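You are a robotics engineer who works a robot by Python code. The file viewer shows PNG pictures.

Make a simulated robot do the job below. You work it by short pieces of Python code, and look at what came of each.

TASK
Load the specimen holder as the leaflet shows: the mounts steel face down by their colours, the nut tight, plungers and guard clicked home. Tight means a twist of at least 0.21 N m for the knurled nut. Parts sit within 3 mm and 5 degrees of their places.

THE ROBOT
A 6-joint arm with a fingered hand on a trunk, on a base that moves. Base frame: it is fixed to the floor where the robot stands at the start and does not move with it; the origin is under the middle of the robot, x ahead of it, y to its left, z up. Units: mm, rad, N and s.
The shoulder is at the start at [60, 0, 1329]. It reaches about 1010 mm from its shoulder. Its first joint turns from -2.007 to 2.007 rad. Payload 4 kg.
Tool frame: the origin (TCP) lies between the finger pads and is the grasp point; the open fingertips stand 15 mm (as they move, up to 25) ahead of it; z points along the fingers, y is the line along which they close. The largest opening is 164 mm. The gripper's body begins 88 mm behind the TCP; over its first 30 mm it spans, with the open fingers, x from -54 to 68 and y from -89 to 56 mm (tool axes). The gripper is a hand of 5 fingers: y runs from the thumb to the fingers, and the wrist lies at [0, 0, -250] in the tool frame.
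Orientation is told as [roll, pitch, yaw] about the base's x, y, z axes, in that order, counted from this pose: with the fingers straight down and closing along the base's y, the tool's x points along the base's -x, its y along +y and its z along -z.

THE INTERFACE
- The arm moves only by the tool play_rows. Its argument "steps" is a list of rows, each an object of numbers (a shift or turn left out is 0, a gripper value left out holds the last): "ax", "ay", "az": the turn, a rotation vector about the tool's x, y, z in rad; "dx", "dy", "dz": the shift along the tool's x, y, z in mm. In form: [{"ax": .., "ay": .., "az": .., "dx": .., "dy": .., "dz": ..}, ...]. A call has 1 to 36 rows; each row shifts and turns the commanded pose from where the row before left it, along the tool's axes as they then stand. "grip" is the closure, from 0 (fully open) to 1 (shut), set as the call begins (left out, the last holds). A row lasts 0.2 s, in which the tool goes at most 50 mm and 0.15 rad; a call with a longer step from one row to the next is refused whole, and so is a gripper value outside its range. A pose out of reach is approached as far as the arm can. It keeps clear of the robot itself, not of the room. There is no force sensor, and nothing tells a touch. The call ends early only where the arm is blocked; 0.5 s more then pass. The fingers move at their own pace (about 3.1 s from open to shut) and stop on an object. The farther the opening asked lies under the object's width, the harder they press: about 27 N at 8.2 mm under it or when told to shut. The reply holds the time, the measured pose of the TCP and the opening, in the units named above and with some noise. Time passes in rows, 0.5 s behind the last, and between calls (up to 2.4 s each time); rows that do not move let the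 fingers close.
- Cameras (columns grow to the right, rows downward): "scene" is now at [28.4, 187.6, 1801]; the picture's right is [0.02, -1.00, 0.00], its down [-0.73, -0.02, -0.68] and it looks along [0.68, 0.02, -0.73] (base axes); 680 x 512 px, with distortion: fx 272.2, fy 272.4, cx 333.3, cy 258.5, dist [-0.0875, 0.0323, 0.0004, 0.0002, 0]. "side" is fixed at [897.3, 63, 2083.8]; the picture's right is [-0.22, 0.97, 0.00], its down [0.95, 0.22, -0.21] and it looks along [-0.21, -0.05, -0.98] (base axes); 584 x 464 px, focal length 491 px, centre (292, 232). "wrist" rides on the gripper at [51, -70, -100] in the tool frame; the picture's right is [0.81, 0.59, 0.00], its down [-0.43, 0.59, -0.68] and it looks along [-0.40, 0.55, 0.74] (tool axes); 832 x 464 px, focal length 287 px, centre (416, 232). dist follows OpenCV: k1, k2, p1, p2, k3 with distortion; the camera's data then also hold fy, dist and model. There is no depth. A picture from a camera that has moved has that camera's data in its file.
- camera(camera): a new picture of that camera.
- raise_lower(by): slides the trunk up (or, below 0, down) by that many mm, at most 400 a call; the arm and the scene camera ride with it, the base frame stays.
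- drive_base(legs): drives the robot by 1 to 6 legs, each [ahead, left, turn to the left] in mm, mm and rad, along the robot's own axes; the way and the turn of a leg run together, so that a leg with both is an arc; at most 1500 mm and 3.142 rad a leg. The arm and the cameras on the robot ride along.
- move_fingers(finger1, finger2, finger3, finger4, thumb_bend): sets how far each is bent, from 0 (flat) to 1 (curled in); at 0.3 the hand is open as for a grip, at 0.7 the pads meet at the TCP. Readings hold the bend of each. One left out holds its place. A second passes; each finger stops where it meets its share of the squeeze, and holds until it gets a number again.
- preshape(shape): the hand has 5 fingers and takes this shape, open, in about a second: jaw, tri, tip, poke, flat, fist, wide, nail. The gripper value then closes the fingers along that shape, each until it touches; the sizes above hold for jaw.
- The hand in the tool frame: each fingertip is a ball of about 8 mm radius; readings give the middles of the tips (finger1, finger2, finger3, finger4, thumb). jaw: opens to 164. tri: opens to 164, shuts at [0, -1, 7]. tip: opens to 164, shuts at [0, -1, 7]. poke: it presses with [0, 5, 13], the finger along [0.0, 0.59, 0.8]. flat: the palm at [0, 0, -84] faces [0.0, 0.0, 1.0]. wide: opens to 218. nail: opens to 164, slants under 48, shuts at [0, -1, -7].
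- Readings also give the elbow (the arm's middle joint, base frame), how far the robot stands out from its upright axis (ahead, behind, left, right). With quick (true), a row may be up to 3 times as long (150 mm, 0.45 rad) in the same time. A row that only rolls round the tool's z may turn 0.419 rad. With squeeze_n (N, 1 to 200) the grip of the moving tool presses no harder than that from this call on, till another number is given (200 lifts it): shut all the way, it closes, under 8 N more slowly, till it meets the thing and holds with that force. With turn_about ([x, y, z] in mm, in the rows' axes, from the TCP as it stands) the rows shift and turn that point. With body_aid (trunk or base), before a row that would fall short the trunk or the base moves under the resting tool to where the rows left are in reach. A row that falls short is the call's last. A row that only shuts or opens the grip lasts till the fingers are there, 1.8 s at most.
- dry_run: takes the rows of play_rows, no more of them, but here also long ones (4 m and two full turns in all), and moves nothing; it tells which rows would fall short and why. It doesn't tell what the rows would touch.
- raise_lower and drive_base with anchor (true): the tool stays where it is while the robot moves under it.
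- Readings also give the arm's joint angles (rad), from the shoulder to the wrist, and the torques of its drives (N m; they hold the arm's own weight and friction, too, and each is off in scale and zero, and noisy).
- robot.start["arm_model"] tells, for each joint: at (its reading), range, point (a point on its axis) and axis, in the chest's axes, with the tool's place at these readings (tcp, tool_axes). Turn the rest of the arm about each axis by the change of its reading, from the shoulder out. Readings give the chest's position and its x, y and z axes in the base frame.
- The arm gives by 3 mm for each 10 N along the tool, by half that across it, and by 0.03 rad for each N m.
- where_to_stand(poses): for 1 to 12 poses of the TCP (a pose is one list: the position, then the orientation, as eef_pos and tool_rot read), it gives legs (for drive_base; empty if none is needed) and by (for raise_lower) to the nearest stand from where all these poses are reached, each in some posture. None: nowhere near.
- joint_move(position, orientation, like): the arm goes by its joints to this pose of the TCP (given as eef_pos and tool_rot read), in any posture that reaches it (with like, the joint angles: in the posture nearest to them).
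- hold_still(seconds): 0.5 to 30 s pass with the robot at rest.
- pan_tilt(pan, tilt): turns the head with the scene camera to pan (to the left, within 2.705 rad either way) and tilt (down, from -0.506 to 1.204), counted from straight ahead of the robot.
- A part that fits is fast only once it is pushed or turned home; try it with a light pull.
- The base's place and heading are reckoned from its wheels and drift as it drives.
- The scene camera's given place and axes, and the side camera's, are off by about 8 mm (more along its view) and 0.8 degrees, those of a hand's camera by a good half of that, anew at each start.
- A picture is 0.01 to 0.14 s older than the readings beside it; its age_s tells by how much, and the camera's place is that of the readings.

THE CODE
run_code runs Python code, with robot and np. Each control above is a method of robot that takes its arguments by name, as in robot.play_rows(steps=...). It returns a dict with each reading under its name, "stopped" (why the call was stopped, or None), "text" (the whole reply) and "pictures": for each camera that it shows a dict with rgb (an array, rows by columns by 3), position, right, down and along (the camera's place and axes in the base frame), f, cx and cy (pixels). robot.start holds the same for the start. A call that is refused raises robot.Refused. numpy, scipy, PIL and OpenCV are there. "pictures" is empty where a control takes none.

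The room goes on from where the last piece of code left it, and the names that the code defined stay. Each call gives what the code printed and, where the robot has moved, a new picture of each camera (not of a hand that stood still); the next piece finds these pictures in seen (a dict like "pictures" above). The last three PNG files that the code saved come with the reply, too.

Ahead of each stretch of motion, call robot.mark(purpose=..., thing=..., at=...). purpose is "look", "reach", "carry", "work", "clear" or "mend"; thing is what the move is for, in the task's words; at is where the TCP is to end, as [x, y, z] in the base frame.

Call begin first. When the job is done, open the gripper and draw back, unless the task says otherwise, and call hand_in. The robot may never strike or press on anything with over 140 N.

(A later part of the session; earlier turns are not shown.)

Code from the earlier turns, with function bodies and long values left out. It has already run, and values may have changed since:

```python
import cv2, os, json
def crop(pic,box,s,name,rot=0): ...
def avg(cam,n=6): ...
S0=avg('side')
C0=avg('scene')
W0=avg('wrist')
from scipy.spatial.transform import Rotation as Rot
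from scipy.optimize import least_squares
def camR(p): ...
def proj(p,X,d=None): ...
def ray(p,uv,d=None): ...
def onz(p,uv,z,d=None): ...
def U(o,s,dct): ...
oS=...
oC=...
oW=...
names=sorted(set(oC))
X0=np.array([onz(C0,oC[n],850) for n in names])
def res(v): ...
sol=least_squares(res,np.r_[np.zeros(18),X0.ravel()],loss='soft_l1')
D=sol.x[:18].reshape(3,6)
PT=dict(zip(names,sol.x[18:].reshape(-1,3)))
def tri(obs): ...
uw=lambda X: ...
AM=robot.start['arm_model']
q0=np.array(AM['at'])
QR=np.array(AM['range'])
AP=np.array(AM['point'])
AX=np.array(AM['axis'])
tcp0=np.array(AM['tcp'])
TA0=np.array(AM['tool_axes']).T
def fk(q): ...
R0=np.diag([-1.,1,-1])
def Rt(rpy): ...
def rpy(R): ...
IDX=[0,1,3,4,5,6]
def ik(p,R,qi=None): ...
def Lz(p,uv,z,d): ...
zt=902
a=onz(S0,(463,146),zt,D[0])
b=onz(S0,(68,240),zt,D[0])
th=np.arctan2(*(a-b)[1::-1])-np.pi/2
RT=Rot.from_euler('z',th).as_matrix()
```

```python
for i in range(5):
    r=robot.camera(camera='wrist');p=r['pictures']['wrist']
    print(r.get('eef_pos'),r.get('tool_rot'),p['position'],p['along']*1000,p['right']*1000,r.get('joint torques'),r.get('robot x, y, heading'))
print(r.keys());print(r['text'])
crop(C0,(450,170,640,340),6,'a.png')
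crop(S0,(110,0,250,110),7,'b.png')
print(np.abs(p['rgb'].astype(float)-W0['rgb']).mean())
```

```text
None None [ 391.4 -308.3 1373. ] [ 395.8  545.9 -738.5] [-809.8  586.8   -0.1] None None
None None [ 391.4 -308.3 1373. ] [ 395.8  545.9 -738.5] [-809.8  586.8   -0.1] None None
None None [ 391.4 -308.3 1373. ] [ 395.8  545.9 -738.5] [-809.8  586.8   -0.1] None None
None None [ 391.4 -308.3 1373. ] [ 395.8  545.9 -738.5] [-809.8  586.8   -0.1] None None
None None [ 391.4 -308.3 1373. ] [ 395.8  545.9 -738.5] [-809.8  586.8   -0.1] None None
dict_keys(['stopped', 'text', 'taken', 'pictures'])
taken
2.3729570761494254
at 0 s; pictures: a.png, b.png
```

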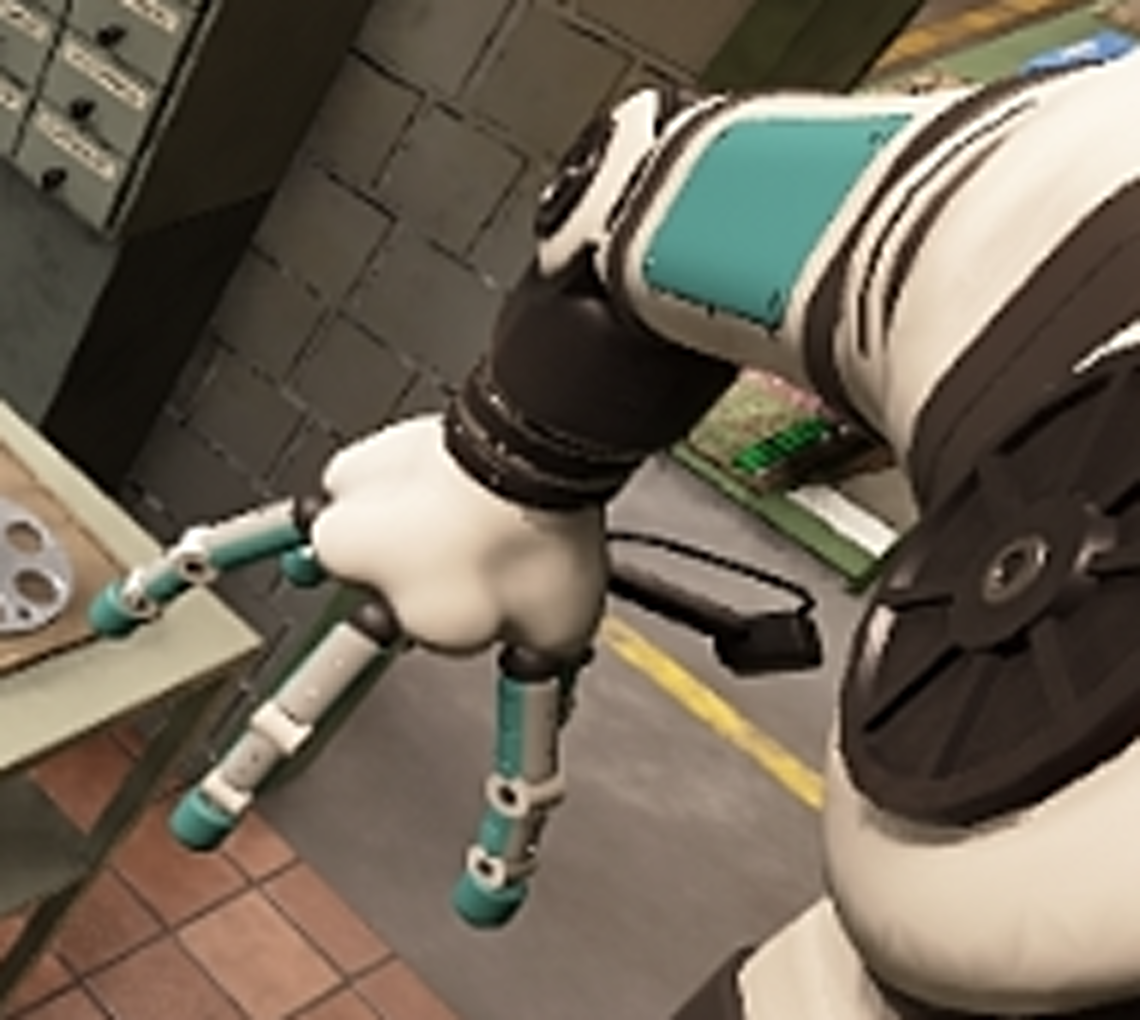

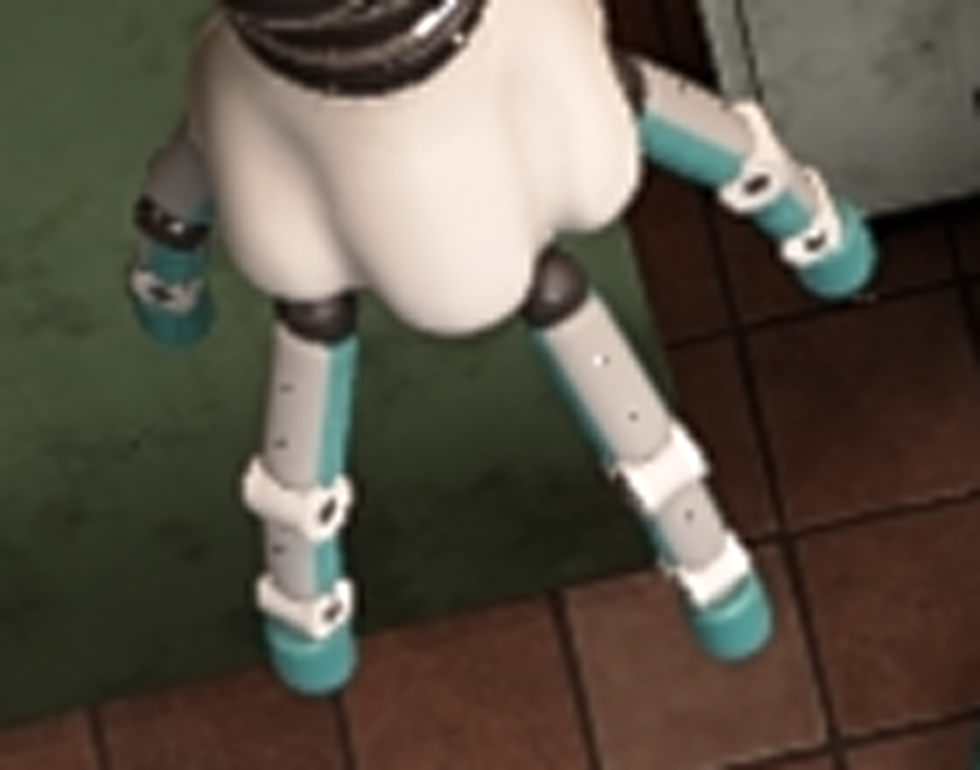

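```python
LOG=[]
def rec(r):
    LOG.append({k:v for k,v in r.items() if k not in('pictures','text')});global last;last=r
    if r.get('stopped'): print('STOPPED',r['stopped'])
    return r
def W(u,w,z=0): return RT@np.array([u,w,z],float)
def leg_to(r,u,w,h):
    x,y,h0=r['robot x, y, heading'];d=W(u,w)[:2]-[x,y]
    d=Rot.from_euler('z',-h0).as_matrix()[:2,:2]@d;t=h-h0
    if abs(t)>1e-4:
        V=np.array([[np.sin(t),-(1-np.cos(t))],[1-np.cos(t),np.sin(t)]])/t;d=np.linalg.solve(V,d)
    return [float(d[0]),float(d[1]),float(t)]
lg=leg_to(robot.start,138,-560,th);print(lg)
robot.mark(purpose='reach',thing='holder disc',at=[float(v) for v in PT['hub']])
r=rec(robot.drive_base(legs=[lg]));print(r['text'])
r=rec(robot.raise_lower(by=-70));print(r['text'])
print(uw(np.r_[r['robot x, y, heading'][:2],0]))
```

```text
[269.94509146653655, -514.5136270508775, 0.46986220944988377]
time_s: 3.7
eef_pos: [878.4, -462.4, 1271.3]
tool_rot: [-0.003, 0.002, 0.457]
grip_width: 164.3
shape: jaw
bend: [0.3, 0.3, 0.3, 0.3, 0.3]
fingertips: [[85.4, -28.4, 6.6], [52.9, 73.2, 7.7], [-52.5, 72.7, 7.6], [-85.3, -27.7, 6.5], [-0.2, -90.2, 6.8]]
joint angles: [0.559, 0.096, 0.0, 1.958, -0.003, 1.087, -2.126]
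joint torques: [0.88, -13.54, 1.0, -10.2, -0.03, 0.08, 0.02]
elbow: [506.0, -426.7, 1675.0]
trunk travel left (down, up): [-857.0, 133.0]
robot x, y, heading: [379.1, -444.3, 0.456]
stands out: [538.0, 348.0, 308.0, 337.0]
chest position: [378.3, -444.0, 1330.2]
chest axes: [[0.8975, 0.4411, -0.0009], [-0.4411, 0.8975, 0.0], [0.0008, 0.0004, 1.0]]
head pan, tilt: [0.023, 0.817]
time_s: 5.1
eef_pos: [879.6, -463.6, 1202.6]
tool_rot: [-0.003, 0.002, 0.457]
grip_width: 164.3
shape: jaw
bend: [0.3, 0.3, 0.3, 0.3, 0.3]
fingertips: [[85.4, -28.4, 6.6], [52.9, 73.2, 7.7], [-52.5, 72.7, 7.6], [-85.3, -27.7, 6.5], [-0.2, -90.2, 6.8]]
joint angles: [0.557, 0.096, 0.0, 1.957, -0.005, 1.089, -2.126]
joint torques: [1.12, -12.98, 1.04, -10.3, -0.01, -0.05, 0.05]
elbow: [501.4, -422.7, 1606.0]
trunk travel left (down, up): [-787.0, 203.0]
robot x, y, heading: [379.2, -444.4, 0.456]
stands out: [538.0, 348.0, 308.0, 337.0]
chest position: [379.0, -443.3, 1257.8]
chest axes: [[0.8975, 0.441, -0.0007], [-0.441, 0.8975, -0.0002], [0.0006, 0.0005, 1.0]]
head pan, tilt: [0.023, 0.817]
[ 137.47 -567.79    0.  ]
at 5 s; pictures: scene, wrist, side
```

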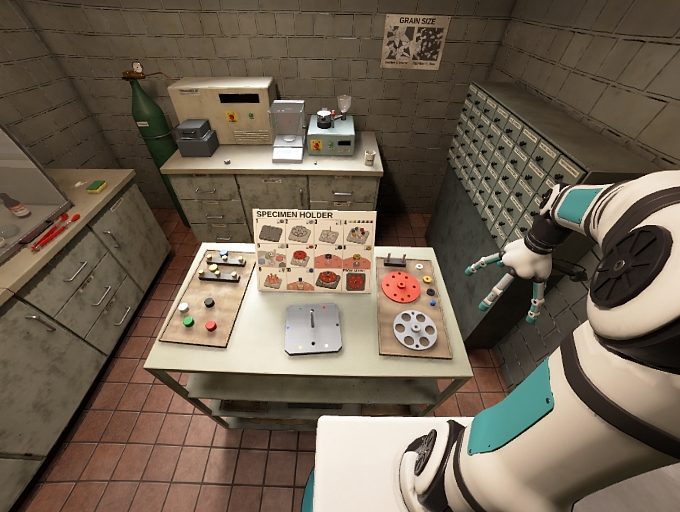

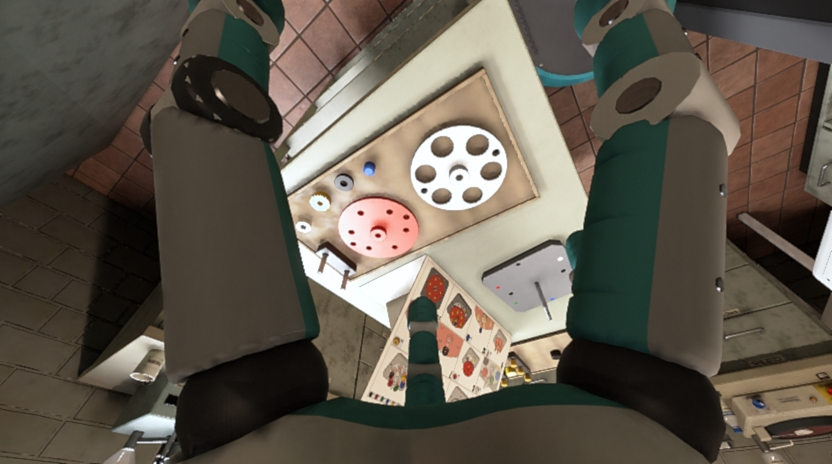

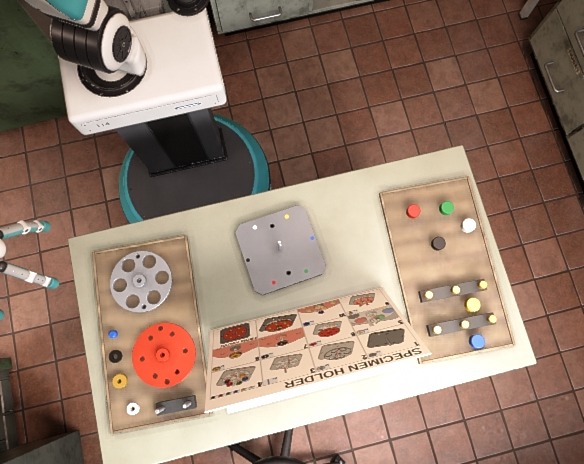

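```python
C1=avg('scene',8);W1=avg('wrist',8);S1=avg('side',4);r1=last
crop(C1,(248,205,382,297),9,'a.png')
crop(W1,(280,110,520,300),5,'b.png')
crop(W1,(360,235,580,410),6,'c.png')
print({a:(b if a!='rgb' else b.shape) for a,b in W1.items()})
for p,r in((W0,robot.start),(W1,r1)):
    R=Rt(r['tool_rot']);print(R.T@(p['position']-np.array(r['eef_pos'])),(R.T@camR(p)).T.ravel()*1000)
```

```text
{'position': array([ 865.9, -548.2, 1304. ]), 'right': array([-0.99,  0.17,  0.  ]), 'down': array([0.13, 0.73, 0.67]), 'along': array([ 0.11,  0.66, -0.74]), 'f': 287.2, 'cx': 416.0, 'cy': 232.0, 'age_s': 0.033, 'rgb': (464, 832, 3)}
[  49.9   -70.01 -102.17] [ 809.73  586.8    -1.41 -432.58  595.29 -677.13 -396.51  548.9   735.86]
[  49.83  -70.18 -101.09] [ 808.87  587.99   -2.24 -434.72  595.46 -675.61 -395.91  547.45  737.26]
at 5 s; pictures: a.png, b.png, c.png
```

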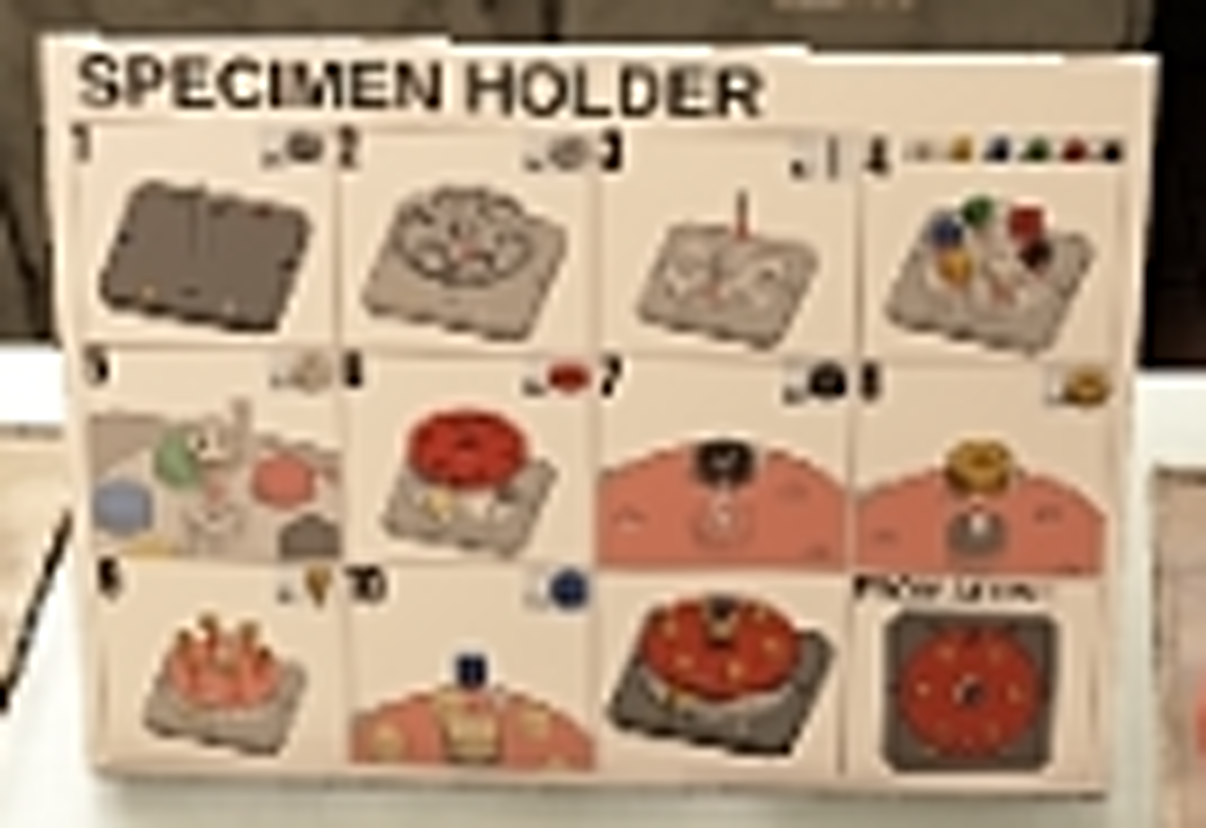

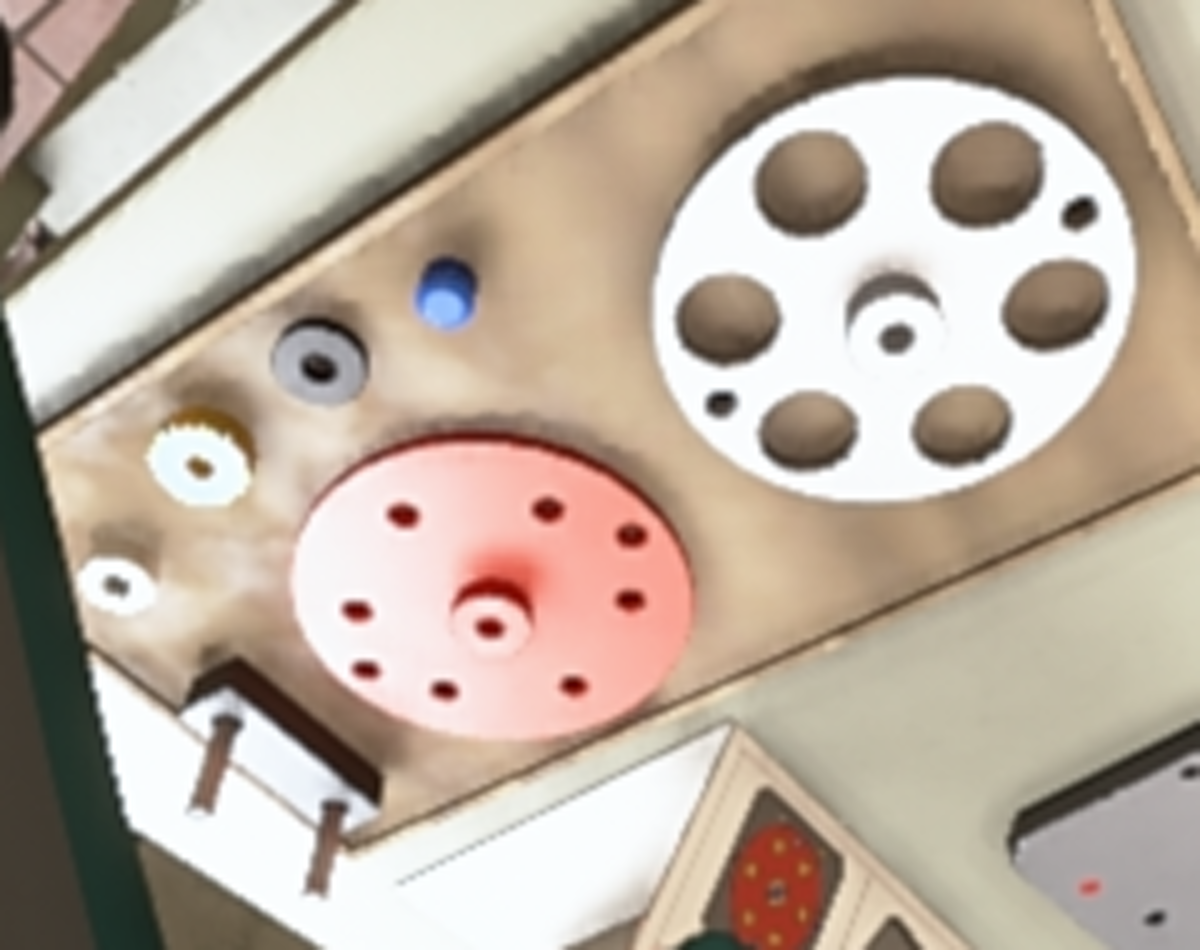

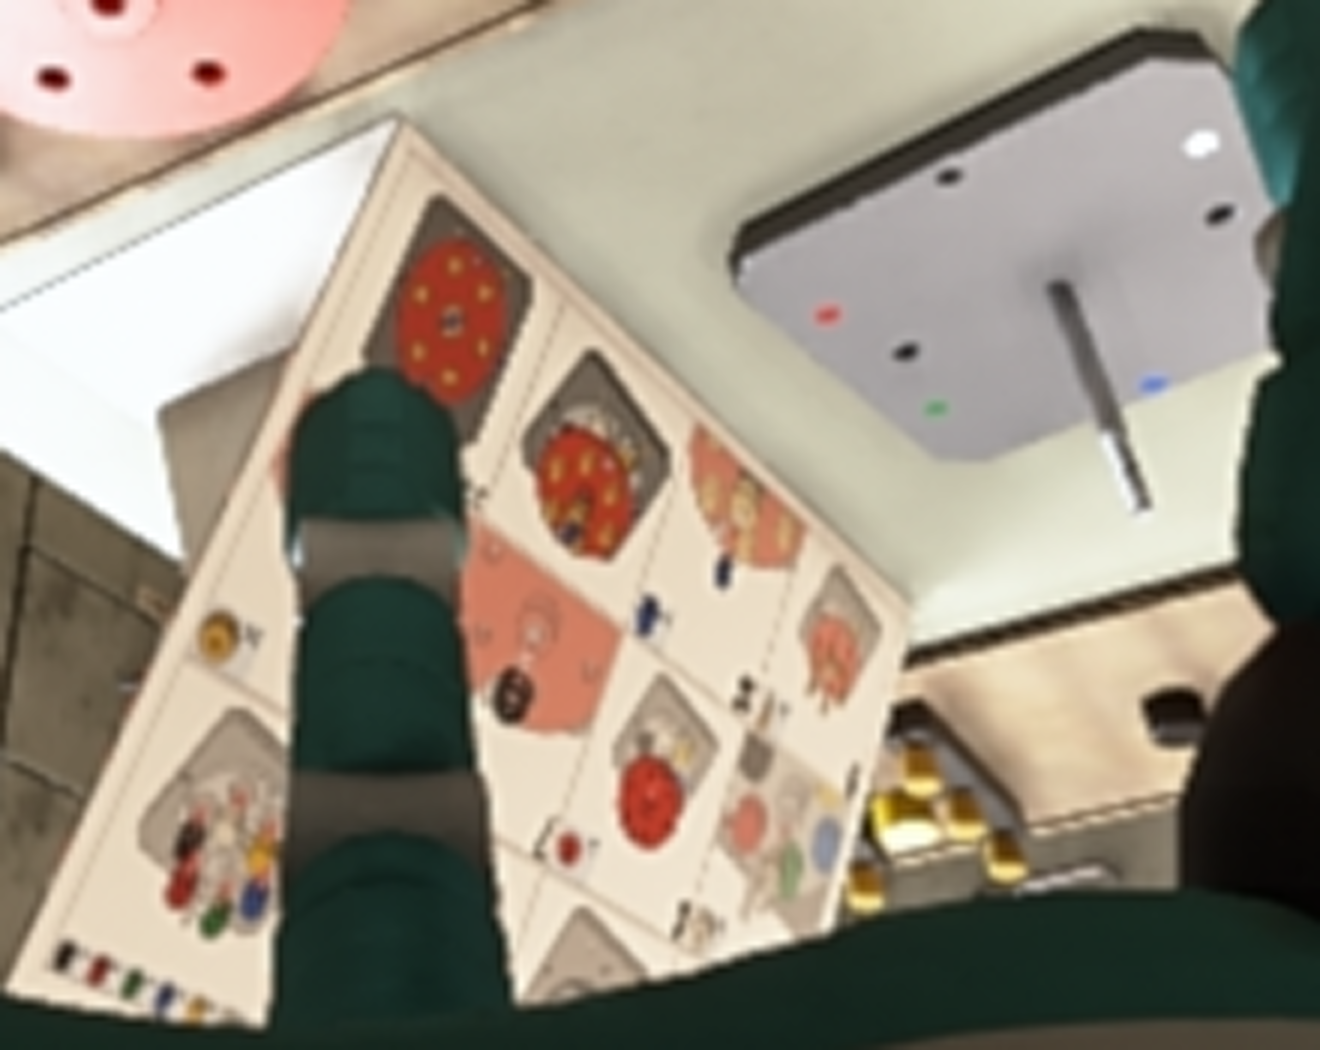

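```python
oW1={**U((280,110),5,dict(hub=(896,338),hh1=(1079,212),hh2=(721,403),rhub=(490,627),rh1=(632,535),rh2=(366,670),cap=(444,307),wash=(319,367),nut=(199,466),spc=(116,585),pin1=(199,810),pin2=(315,892))),
**U((360,235),6,dict(dk=(949,176),dr=(827,315),hB=(906,352),dg=(935,408),db=(1153,385),hA=(1219,215),dw=(1201,143),stud=(1138,508),studb=(1060,290)))}
def standT(s):  # odometry frame -> world
    return Rot.from_euler('z',s[2]).as_matrix(),np.array([s[0],s[1],0.])
PIV=np.array([700.,0,0])
def w2o(X,s):
    R,t=standT(s);return (np.atleast_2d(X)-PIV-t)@R+PIV
def res(v):
    d=v[:18].reshape(3,6);s=v[18:21];X=v[21:].reshape(-1,3);r=[]
    for i,p,o,st in [(0,S0,oS,0),(1,C0,oC,0),(2,W0,oW,0),(2,W1,oW1,1)]:
        idx=[names.index(n) for n in o];Y=X[idx]
        if st: Y=w2o(Y,s)
        r.append(((proj(p,Y,d[i])-np.array(list(o.values())))/0.3).ravel())
    for i in range(3):
        k=0.55 if i==2 else 1
        r.append(d[i,:3]/(6*k));r.append(d[i,3:]/(0.009*k))
    for g in (['dw','dy','db','dg','dr','dk','hA','hB','studb'],['mr','mg','mw','mk','my','mb'],['p1','p2','p3','p4','p5','p6'],['tl1','tl2','tl3','tr1','tr3'],['hh1','hh2'],['rh1','rh2'],['pin1','pin2']):
        z=X[[names.index(n) for n in g],2];r.append((z-z.mean())/0.3)
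    return np.concatenate(r)
sol=least_squares(res,np.r_[D.ravel(),0,0,0,np.array([PT[n] for n in names]).ravel()],loss='soft_l1')
D=sol.x[:18].reshape(3,6);s1=sol.x[18:21];print(D[:,:3],np.degrees(D[:,3:]),s1[:2],np.degrees(s1[2]),sol.cost)
PT.update(dict(zip(names,sol.x[21:].reshape(-1,3))))
P1={n:w2o(PT[n],s1)[0] for n in PT}
for n in oW1: print(n,P1[n],uw(P1[n]))
r=robot.dry_run(steps=[dict(dx=100,az=1.0),dict(dx=100)]);print(r['text'])
```

```text
[[ 6.21 -2.27 -0.71]
 [-3.73 -0.91  3.38]
 [-1.41 -1.24 -1.31]] [[-0.    0.22  0.01]
 [-0.27  0.74 -0.67]
 [-0.32  0.08  0.08]] [0.68 4.66] 0.25293541320080626 33.953040320953754
hub [ 841.31 -311.63  933.75] [ 609.7  -658.16  933.75]
hh1 [ 784.99 -335.57  919.27] [ 548.65 -654.07  919.27]
hh2 [ 897.5  -287.87  919.31] [ 670.56 -662.36  919.31]
rhub [ 993.25 -213.37  928.76] [ 789.65 -639.16  928.76]
rh1 [ 936.83 -237.41  917.66] [ 728.46 -635.12  917.66]
rh2 [1048.97 -189.76  917.64] [ 850.02 -643.28  917.64]
cap [ 973.93 -339.26  922.81] [ 715.52 -742.74  922.81]
wash [1021.28 -321.22  915.63] [ 765.91 -748.04  915.63]
nut [1070.98 -294.63  921.58] [ 822.27 -746.78  921.58]
spc [1121.82 -248.75  920.01] [ 888.36 -728.83  920.01]
pin1 [1105.56 -182.36  971.28] [ 903.85 -662.26  971.28]
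pin2 [1082.2  -127.62  971.22] [ 907.75 -602.86  971.22]
dk [736.52 -75.94 918.73] [ 622.72 -400.56  918.73]
dr [775.37  -3.4  918.62] [ 690.16 -353.4   918.62]
hB [745.08  26.   918.54] [ 676.42 -313.48  918.54]
dg [732.03  66.1  918.69] [ 682.9  -271.81  918.69]
db [649.99  63.54 918.79] [ 608.56 -237.03  918.79]
hA [641.99 -38.25 918.68] [ 555.43 -324.22  918.68]
dw [654.54 -78.59 918.77] [ 548.39 -365.87  918.77]
stud [ 694.38   -6.11 1008.56] [ 616.68 -319.22 1008.56]
studb [692.59  -6.27 918.79] [ 615.01 -318.56  918.79]
would fall short: row 2 (row 2: joint 2 at its end (1 is at the shoulder); short by 35.0 mm and 0.0 rad; no clear posture reaches the last pose from here; it does with the base 0.0 mm ahead and 100.0 to the left; it does with the tool turned by [-0.227, 0.14, 0.0] rad about the base axes; with body_aid the robot looks for a place from which the rows are in reach)
fingertips at the last pose, as now bent (base frame): [[616.0, -436.0, 1196.0], [696.0, -366.0, 1196.0], [786.0, -421.0, 1196.0], [761.0, -524.0, 1196.0], [657.0, -533.0, 1196.0]]
at 5 s; pictures: scene, wrist, side
```

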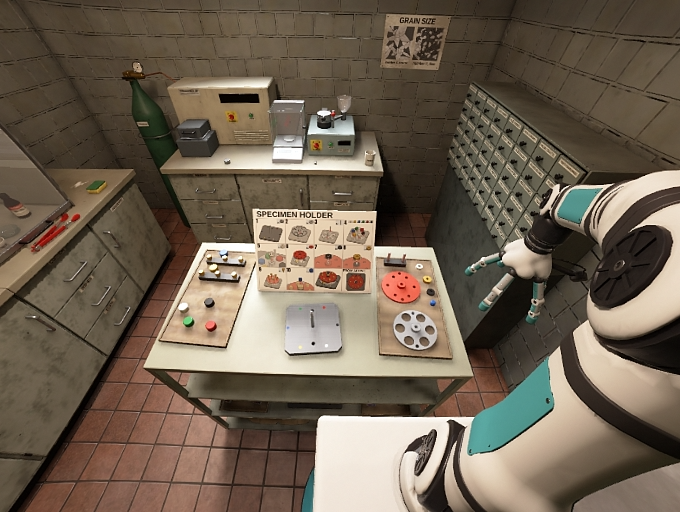

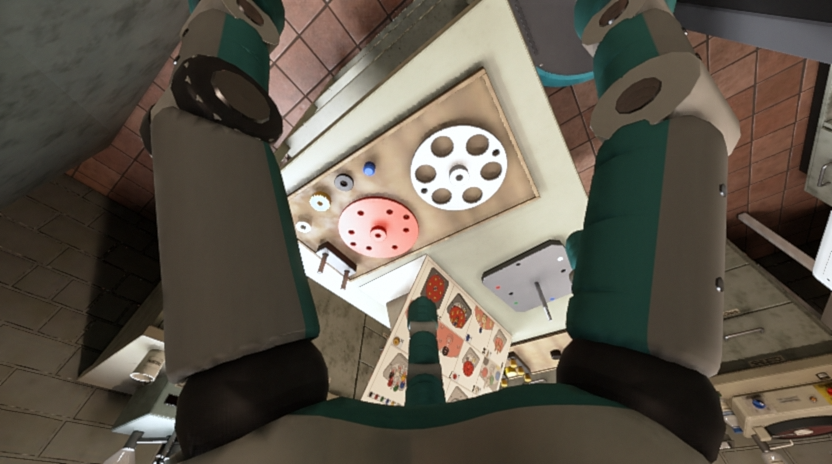

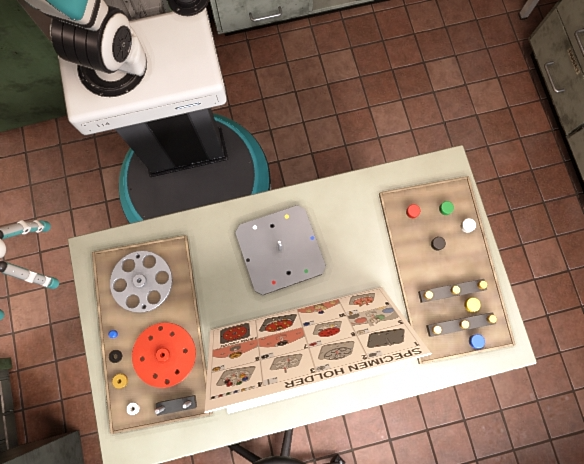

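```python
import re,ast
def dry_tips(steps):
    t=robot.dry_run(steps=steps)['text']
    return np.array(ast.literal_eval(t.split('(base frame): ')[1].split('\n')[0]))
def cmd_pose():
    ft=np.array(last['fingertips']);A=[];B=[]
    for d in ([0,0,0],[0,0,-3000],[3000,0,0],[0,3000,0],[0,0,3000],[-3000,0,0],[0,-3000,0]):
        A.append(ft+d);B.append(dry_tips([dict(dx=d[0],dy=d[1],dz=d[2])]))
    A=np.vstack(A);B=np.vstack(B)
    R=Rot.align_vectors(B-B.mean(0),A-A.mean(0))[0].as_matrix()
    return B.mean(0)-R@A.mean(0),R
import time;t0=time.time()
CP,CR=cmd_pose();print(CP,rpy(CR)*1000,time.time()-t0)
def plan(wps,vmax=46.,wmax=0.135,blend=25.,acc=22.,start=None,vend=None):
    """wps: list of (pos,R). smooth rows through the way points"""
    p0,Rs=(CP,CR) if start is None else start
    pts=[np.array(p0,float)]+[np.array(w[0],float) for w in wps]
    # dense polyline with rounded corners
    dense=[pts[0]];knots=[0]
    for i in range(1,len(pts)-1):
        a,b,c=pts[i-1],pts[i],pts[i+1];l1=np.linalg.norm(b-a);l2=np.linalg.norm(c-b)
        bl=wps[i-1][2] if len(wps[i-1])>2 else blend
        d1=min(bl,l1/2);d2=min(bl,l2/2)
        s=b+(a-b)/max(l1,1e-9)*d1;e=b+(c-b)/max(l2,1e-9)*d2
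        for j,t in enumerate(np.linspace(0,1,21)):
            dense.append((1-t)**2*s+2*t*(1-t)*b+t*t*e)
            if j==10: knots.append(len(dense)-1)
    dense.append(pts[-1]);knots.append(len(dense)-1);dense=np.array(dense)
    Rl=[Rs]+[w[1] for w in wps]
    sl=np.linalg.norm(np.diff(dense,axis=0),axis=1)+1e-6
    S=np.r_[0,np.cumsum(sl)];ds=sl.copy();rv=[]
    for i in range(len(wps)):
        v=Rot.from_matrix(Rl[i].T@Rl[i+1]).as_rotvec();rv.append(v)
        L=S[knots[i+1]]-S[knots[i]];need=np.linalg.norm(v)/wmax*vmax
        if need>L: ds[knots[i]:knots[i+1]]*=need/L
    T=np.r_[0,np.cumsum(ds)];tot=T[-1]
    n=1
    while True:
        k=np.arange(n);v=np.minimum(np.minimum(vmax,acc*(k+0.7)),(acc if vend is None else vend)*(n-1-k+0.5))
        if v.sum()>=tot: break
        n+=1
    ss=np.cumsum(v)/v.sum()*tot;out=[]
    for s in ss:
        p=np.array([np.interp(s,T,dense[:,j]) for j in range(3)])
        i=min(np.searchsorted(T[knots],s-1e-9,side='left')-1,len(wps)-1);i=max(i,0)
        f=(s-T[knots[i]])/(T[knots[i+1]]-T[knots[i]])
        out.append((p,Rl[i]@Rot.from_rotvec(rv[i]*min(f,1)).as_matrix()))
    return out
def to_rows(poses):
    p,R=CP,CR;rows=[]
    for q,Q in poses:
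        d=R.T@(q-p);a=Rot.from_matrix(R.T@Q).as_rotvec()
        rows.append(dict(dx=float(d[0]),dy=float(d[1]),dz=float(d[2]),ax=float(a[0]),ay=float(a[1]),az=float(a[2])));p,R=q,Q
    return rows
def play(poses,dry=False,**kw):
    global CP,CR
    rows=to_rows(poses)
    if dry:
        print(len(rows),robot.dry_run(steps=rows[:36])['text'].split('fingertips')[0]);return
    while rows:
        r=rec(robot.play_rows(steps=rows[:36],**kw));rows=rows[36:]
        if r['stopped']:
            print(r['text']);CP,CR=cmd_pose();return r
    CP,CR=poses[-1]
    print('t',r['time_s'],'cmd',CP,'err',np.array(r['eef_pos'])-CP,'rot err mrad',Rot.from_matrix(Rt(r['tool_rot'])@CR.T).as_rotvec()*1000,'w',r['grip_width'])
    return r
def RY(camdeg):
    "fingers down, wrist camera standing at this bearing (table frame) from the TCP"
    return Rt([0,0,th+np.radians(camdeg+126.07)-2*np.pi])
def G(width): return float(np.clip(1-width/164.3,0,1))
def mark(p,t,at): robot.mark(purpose=p,thing=t,at=[float(round(v,1)) for v in at])
tgt=np.r_[P1['hub'][:2],985.]
ps=plan([(tgt+[0,0,60],RY(180)),(tgt,RY(180))],blend=50)
play(ps,dry=True)
```

```text
Traceback (most recent call last):
  File "code11", line 14, in <module>
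    CP,CR=cmd_pose();print(CP,rpy(CR)*1000,time.time()-t0)
          ~~~~~~~~^^
  File "code11", line 9, in cmd_pose
    A.append(ft+d);B.append(dry_tips([dict(dx=d[0],dy=d[1],dz=d[2])]))
                            ~~~~~~~~^^^^^^^^^^^^^^^^^^^^^^^^^^^^^^^^^
  File "code11", line 4, in dry_tips
    t=robot.dry_run(steps=steps)['text']
      ~~~~~~~~~~~~~^^^^^^^^^^^^^
Refused: -3000 is not a number from -1500 to 1500
at 5 s; pictures: scene, wrist, side
```

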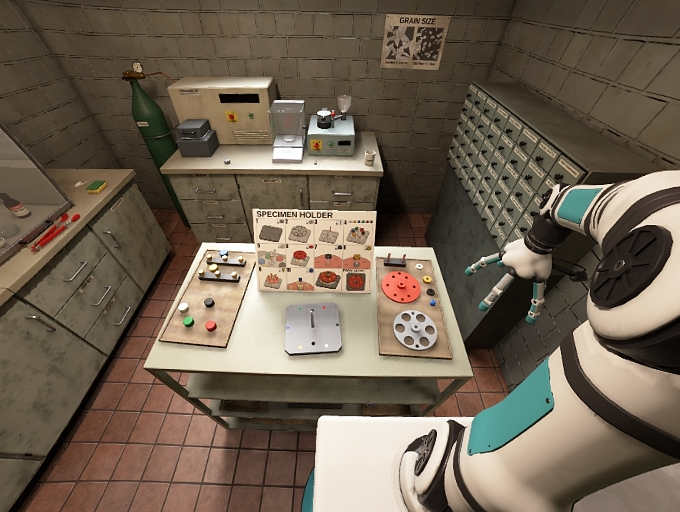

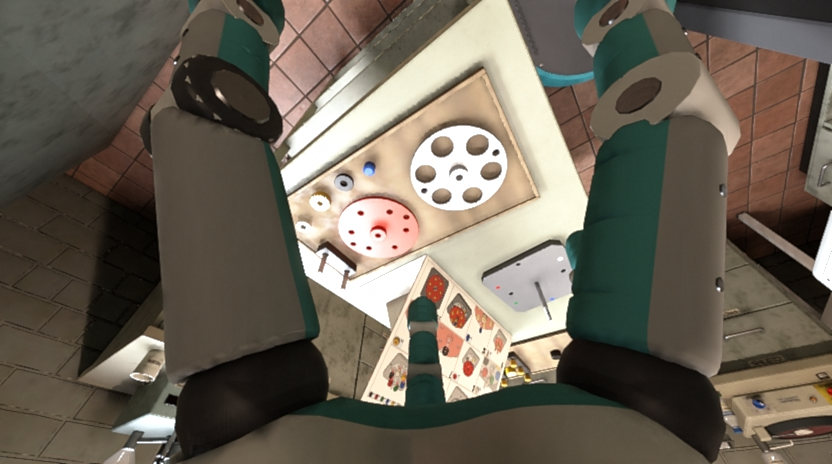

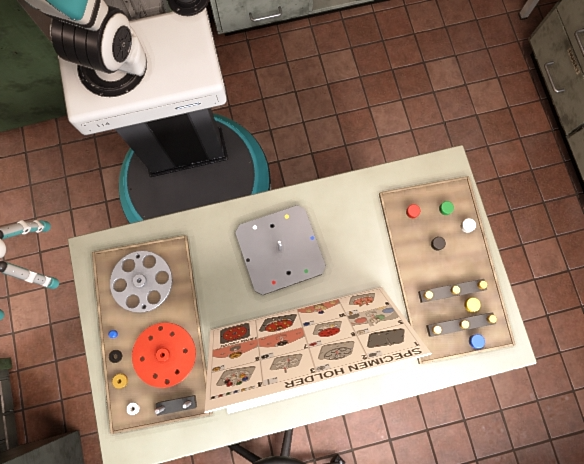

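```python
def cmd_pose():
    ft=np.array(last['fingertips']);A=[];B=[]
    for d in ([0,0,0],[0,0,-1500],[1500,0,0],[0,1500,0],[0,0,1500],[-1500,0,0],[0,-1500,0]):
        A.append(ft+d);B.append(dry_tips([dict(dx=d[0],dy=d[1],dz=d[2])]))
    A=np.vstack(A);B=np.vstack(B)
    R=Rot.align_vectors(B-B.mean(0),A-A.mean(0))[0].as_matrix()
    return B.mean(0)-R@A.mean(0),R
import time;t0=time.time()
CP,CR=cmd_pose();print(CP,rpy(CR)*1000,time.time()-t0)
def plan(wps,vmax=46.,wmax=0.135,blend=25.,acc=22.,start=None,vend=None):
    """wps: list of (pos,R[,blend]). smooth rows through the way points"""
    p0,Rs=(CP,CR) if start is None else start
    pts=[np.array(p0,float)]+[np.array(w[0],float) for w in wps]
    dense=[pts[0]];knots=[0]
    for i in range(1,len(pts)-1):
        a,b,c=pts[i-1],pts[i],pts[i+1];l1=np.linalg.norm(b-a);l2=np.linalg.norm(c-b)
        bl=wps[i-1][2] if len(wps[i-1])>2 else blend
        d1=min(bl,l1/2);d2=min(bl,l2/2)
        s=b+(a-b)/max(l1,1e-9)*d1;e=b+(c-b)/max(l2,1e-9)*d2
        for j,t in enumerate(np.linspace(0,1,21)):
            dense.append((1-t)**2*s+2*t*(1-t)*b+t*t*e)
            if j==10: knots.append(len(dense)-1)
    dense.append(pts[-1]);knots.append(len(dense)-1);dense=np.array(dense)
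    Rl=[Rs]+[w[1] for w in wps]
    sl=np.linalg.norm(np.diff(dense,axis=0),axis=1)+1e-6
    S=np.r_[0,np.cumsum(sl)];ds=sl.copy();rv=[]
    for i in range(len(wps)):
        v=Rot.from_matrix(Rl[i].T@Rl[i+1]).as_rotvec();rv.append(v)
        L=S[knots[i+1]]-S[knots[i]];need=np.linalg.norm(v)/wmax*vmax
        if need>L: ds[knots[i]:knots[i+1]]*=need/L
    T=np.r_[0,np.cumsum(ds)];tot=T[-1]
    n=1
    while True:
        k=np.arange(n);v=np.minimum(np.minimum(vmax,acc*(k+0.7)),(acc if vend is None else vend)*(n-1-k+0.5))
        if v.sum()>=tot: break
        n+=1
    ss=np.cumsum(v)/v.sum()*tot;out=[]
    for s in ss:
        p=np.array([np.interp(s,T,dense[:,j]) for j in range(3)])
        i=min(np.searchsorted(T[knots],s-1e-9,side='left')-1,len(wps)-1);i=max(i,0)
        f=(s-T[knots[i]])/(T[knots[i+1]]-T[knots[i]])
        out.append((p,Rl[i]@Rot.from_rotvec(rv[i]*min(f,1)).as_matrix()))
    return out
def to_rows(poses):
    p,R=CP,CR;rows=[]
    for q,Q in poses:
        d=R.T@(q-p);a=Rot.from_matrix(R.T@Q).as_rotvec()
        rows.append(dict(dx=float(d[0]),dy=float(d[1]),dz=float(d[2]),ax=float(a[0]),ay=float(a[1]),az=float(a[2])));p,R=q,Q
    return rows
def play(poses,dry=False,**kw):
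    global CP,CR
    rows=to_rows(poses)
    if dry:
        print(len(rows),robot.dry_run(steps=rows[:36])['text'].split('fingertips')[0]);return
    while rows:
        r=rec(robot.play_rows(steps=rows[:36],**kw));rows=rows[36:]
        if r['stopped']:
            print(r['text']);CP,CR=cmd_pose();return r
    CP,CR=poses[-1]
    print('t',r['time_s'],'cmd',CP,'err',np.array(r['eef_pos'])-CP,'rot err mrad',Rot.from_matrix(Rt(r['tool_rot'])@CR.T).as_rotvec()*1000,'w',r['grip_width'])
    return r
def RY(camdeg):
    "fingers down, wrist camera standing at this bearing (table frame) from the TCP"
    return Rt([0,0,th+np.radians(camdeg+126.07)-2*np.pi])
def G(width): return float(np.clip(1-width/164.3,0,1))
def mark(p,t,at): robot.mark(purpose=p,thing=t,at=[float(round(v,1)) for v in at])
tgt=np.r_[P1['hub'][:2],985.]
ps=plan([(tgt+[0,0,60],RY(180)),(tgt,RY(180))],blend=50)
play(ps,dry=True)
```

```text
[ 878.57 -463.65 1202.81] [ -2.87   2.54 456.69] 4.9000701904296875
11 every row is in reach
at 5 s; pictures: scene, wrist, side
```

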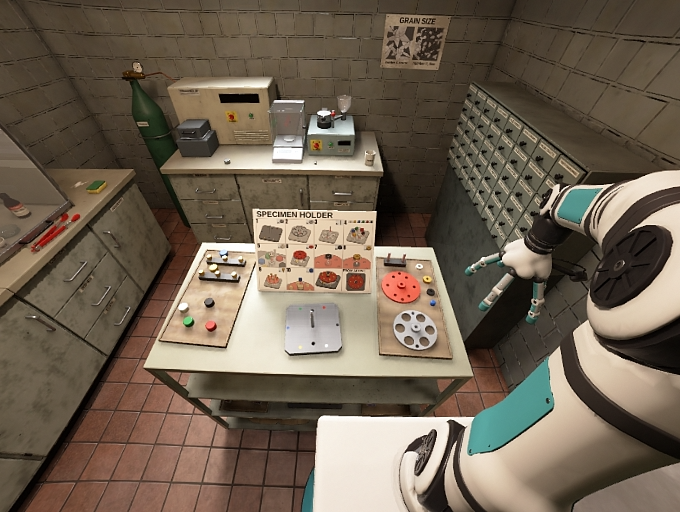

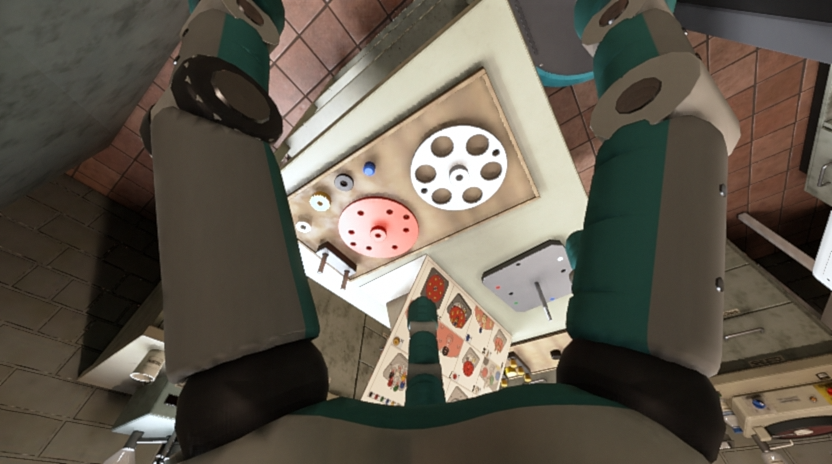

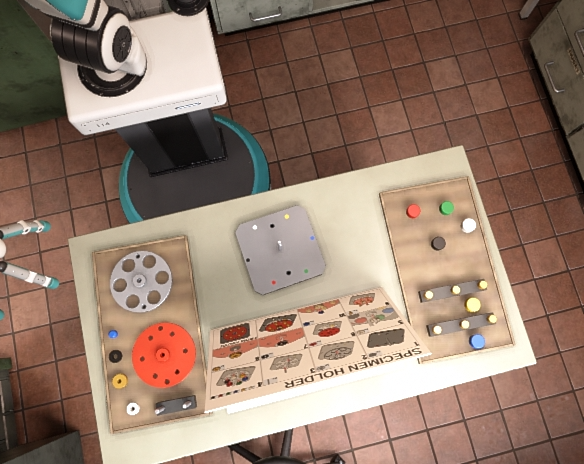

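```python
tgt=np.r_[P1['hub'][:2],980.]
mark('reach','holder disc',np.r_[tgt[:2],940])
r=play(plan([(tgt+[0,0,60],RY(180)),(tgt,RY(180))],blend=50),grip=G(56));print(r['text'])
OBS=[]
def snap(tag,n=5):
    p=avg('wrist',n);p['tag']=tag;p['read']=dict(LOG[-1]);p['CP']=CP.copy();p['CR']=CR.copy();p['stand']=STAND;OBS.append(p)
    print(tag,len(OBS)-1,'cam in cmd',CR.T@(p['position']-CP),'rot',Rot.from_matrix(CR.T@camR(p)@(Rt(r1['tool_rot']).T@camR(W1)).T).as_rotvec()*1000)
    return p
STAND=1
p=snap('holder_above')
crop(p,(200,0,640,400),3,'a.png')
```

```text
t 8.2 cmd [ 841.31 -311.63  980.  ] err [-0.11  0.33  1.8 ] rot err mrad [-4.47  0.03  4.39] w 55.3
time_s: 8.2
eef_pos: [841.2, -311.3, 981.8]
tool_rot: [-0.004, -0.002, -0.468]
grip_width: 55.3
shape: jaw
bend: [0.56, 0.56, 0.57, 0.56, 0.57]
fingertips: [[34.1, -10.4, 7.4], [21.1, 29.1, 7.2], [-21.1, 30.0, 6.2], [-34.0, -10.7, 8.1], [-0.1, -36.4, 6.8]]
joint angles: [0.204, 0.436, 0.0, 2.18, -0.005, 0.525, -0.845]
joint torques: [1.55, -17.01, 0.68, -6.69, -0.05, 0.11, -0.02]
elbow: [612.0, -371.6, 1560.2]
joints allow a turn about the tool's z of: [3.84, -2.094]
trunk travel left (down, up): [-787.0, 203.0]
robot x, y, heading: [379.2, -444.4, 0.456]
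stands out: [549.0, 348.0, 308.0, 308.0]
chest position: [380.1, -442.8, 1259.0]
chest axes: [[0.8975, 0.441, -0.0013], [-0.4411, 0.8975, -0.0005], [0.0009, 0.001, 1.0]]
head pan, tilt: [0.023, 0.817]
holder_above 0 cam in cmd [  49.91  -69.6  -101.9 ] rot [ 3.15 -5.75 -4.02]
at 8 s; pictures: scene, wrist, side, a.png
```

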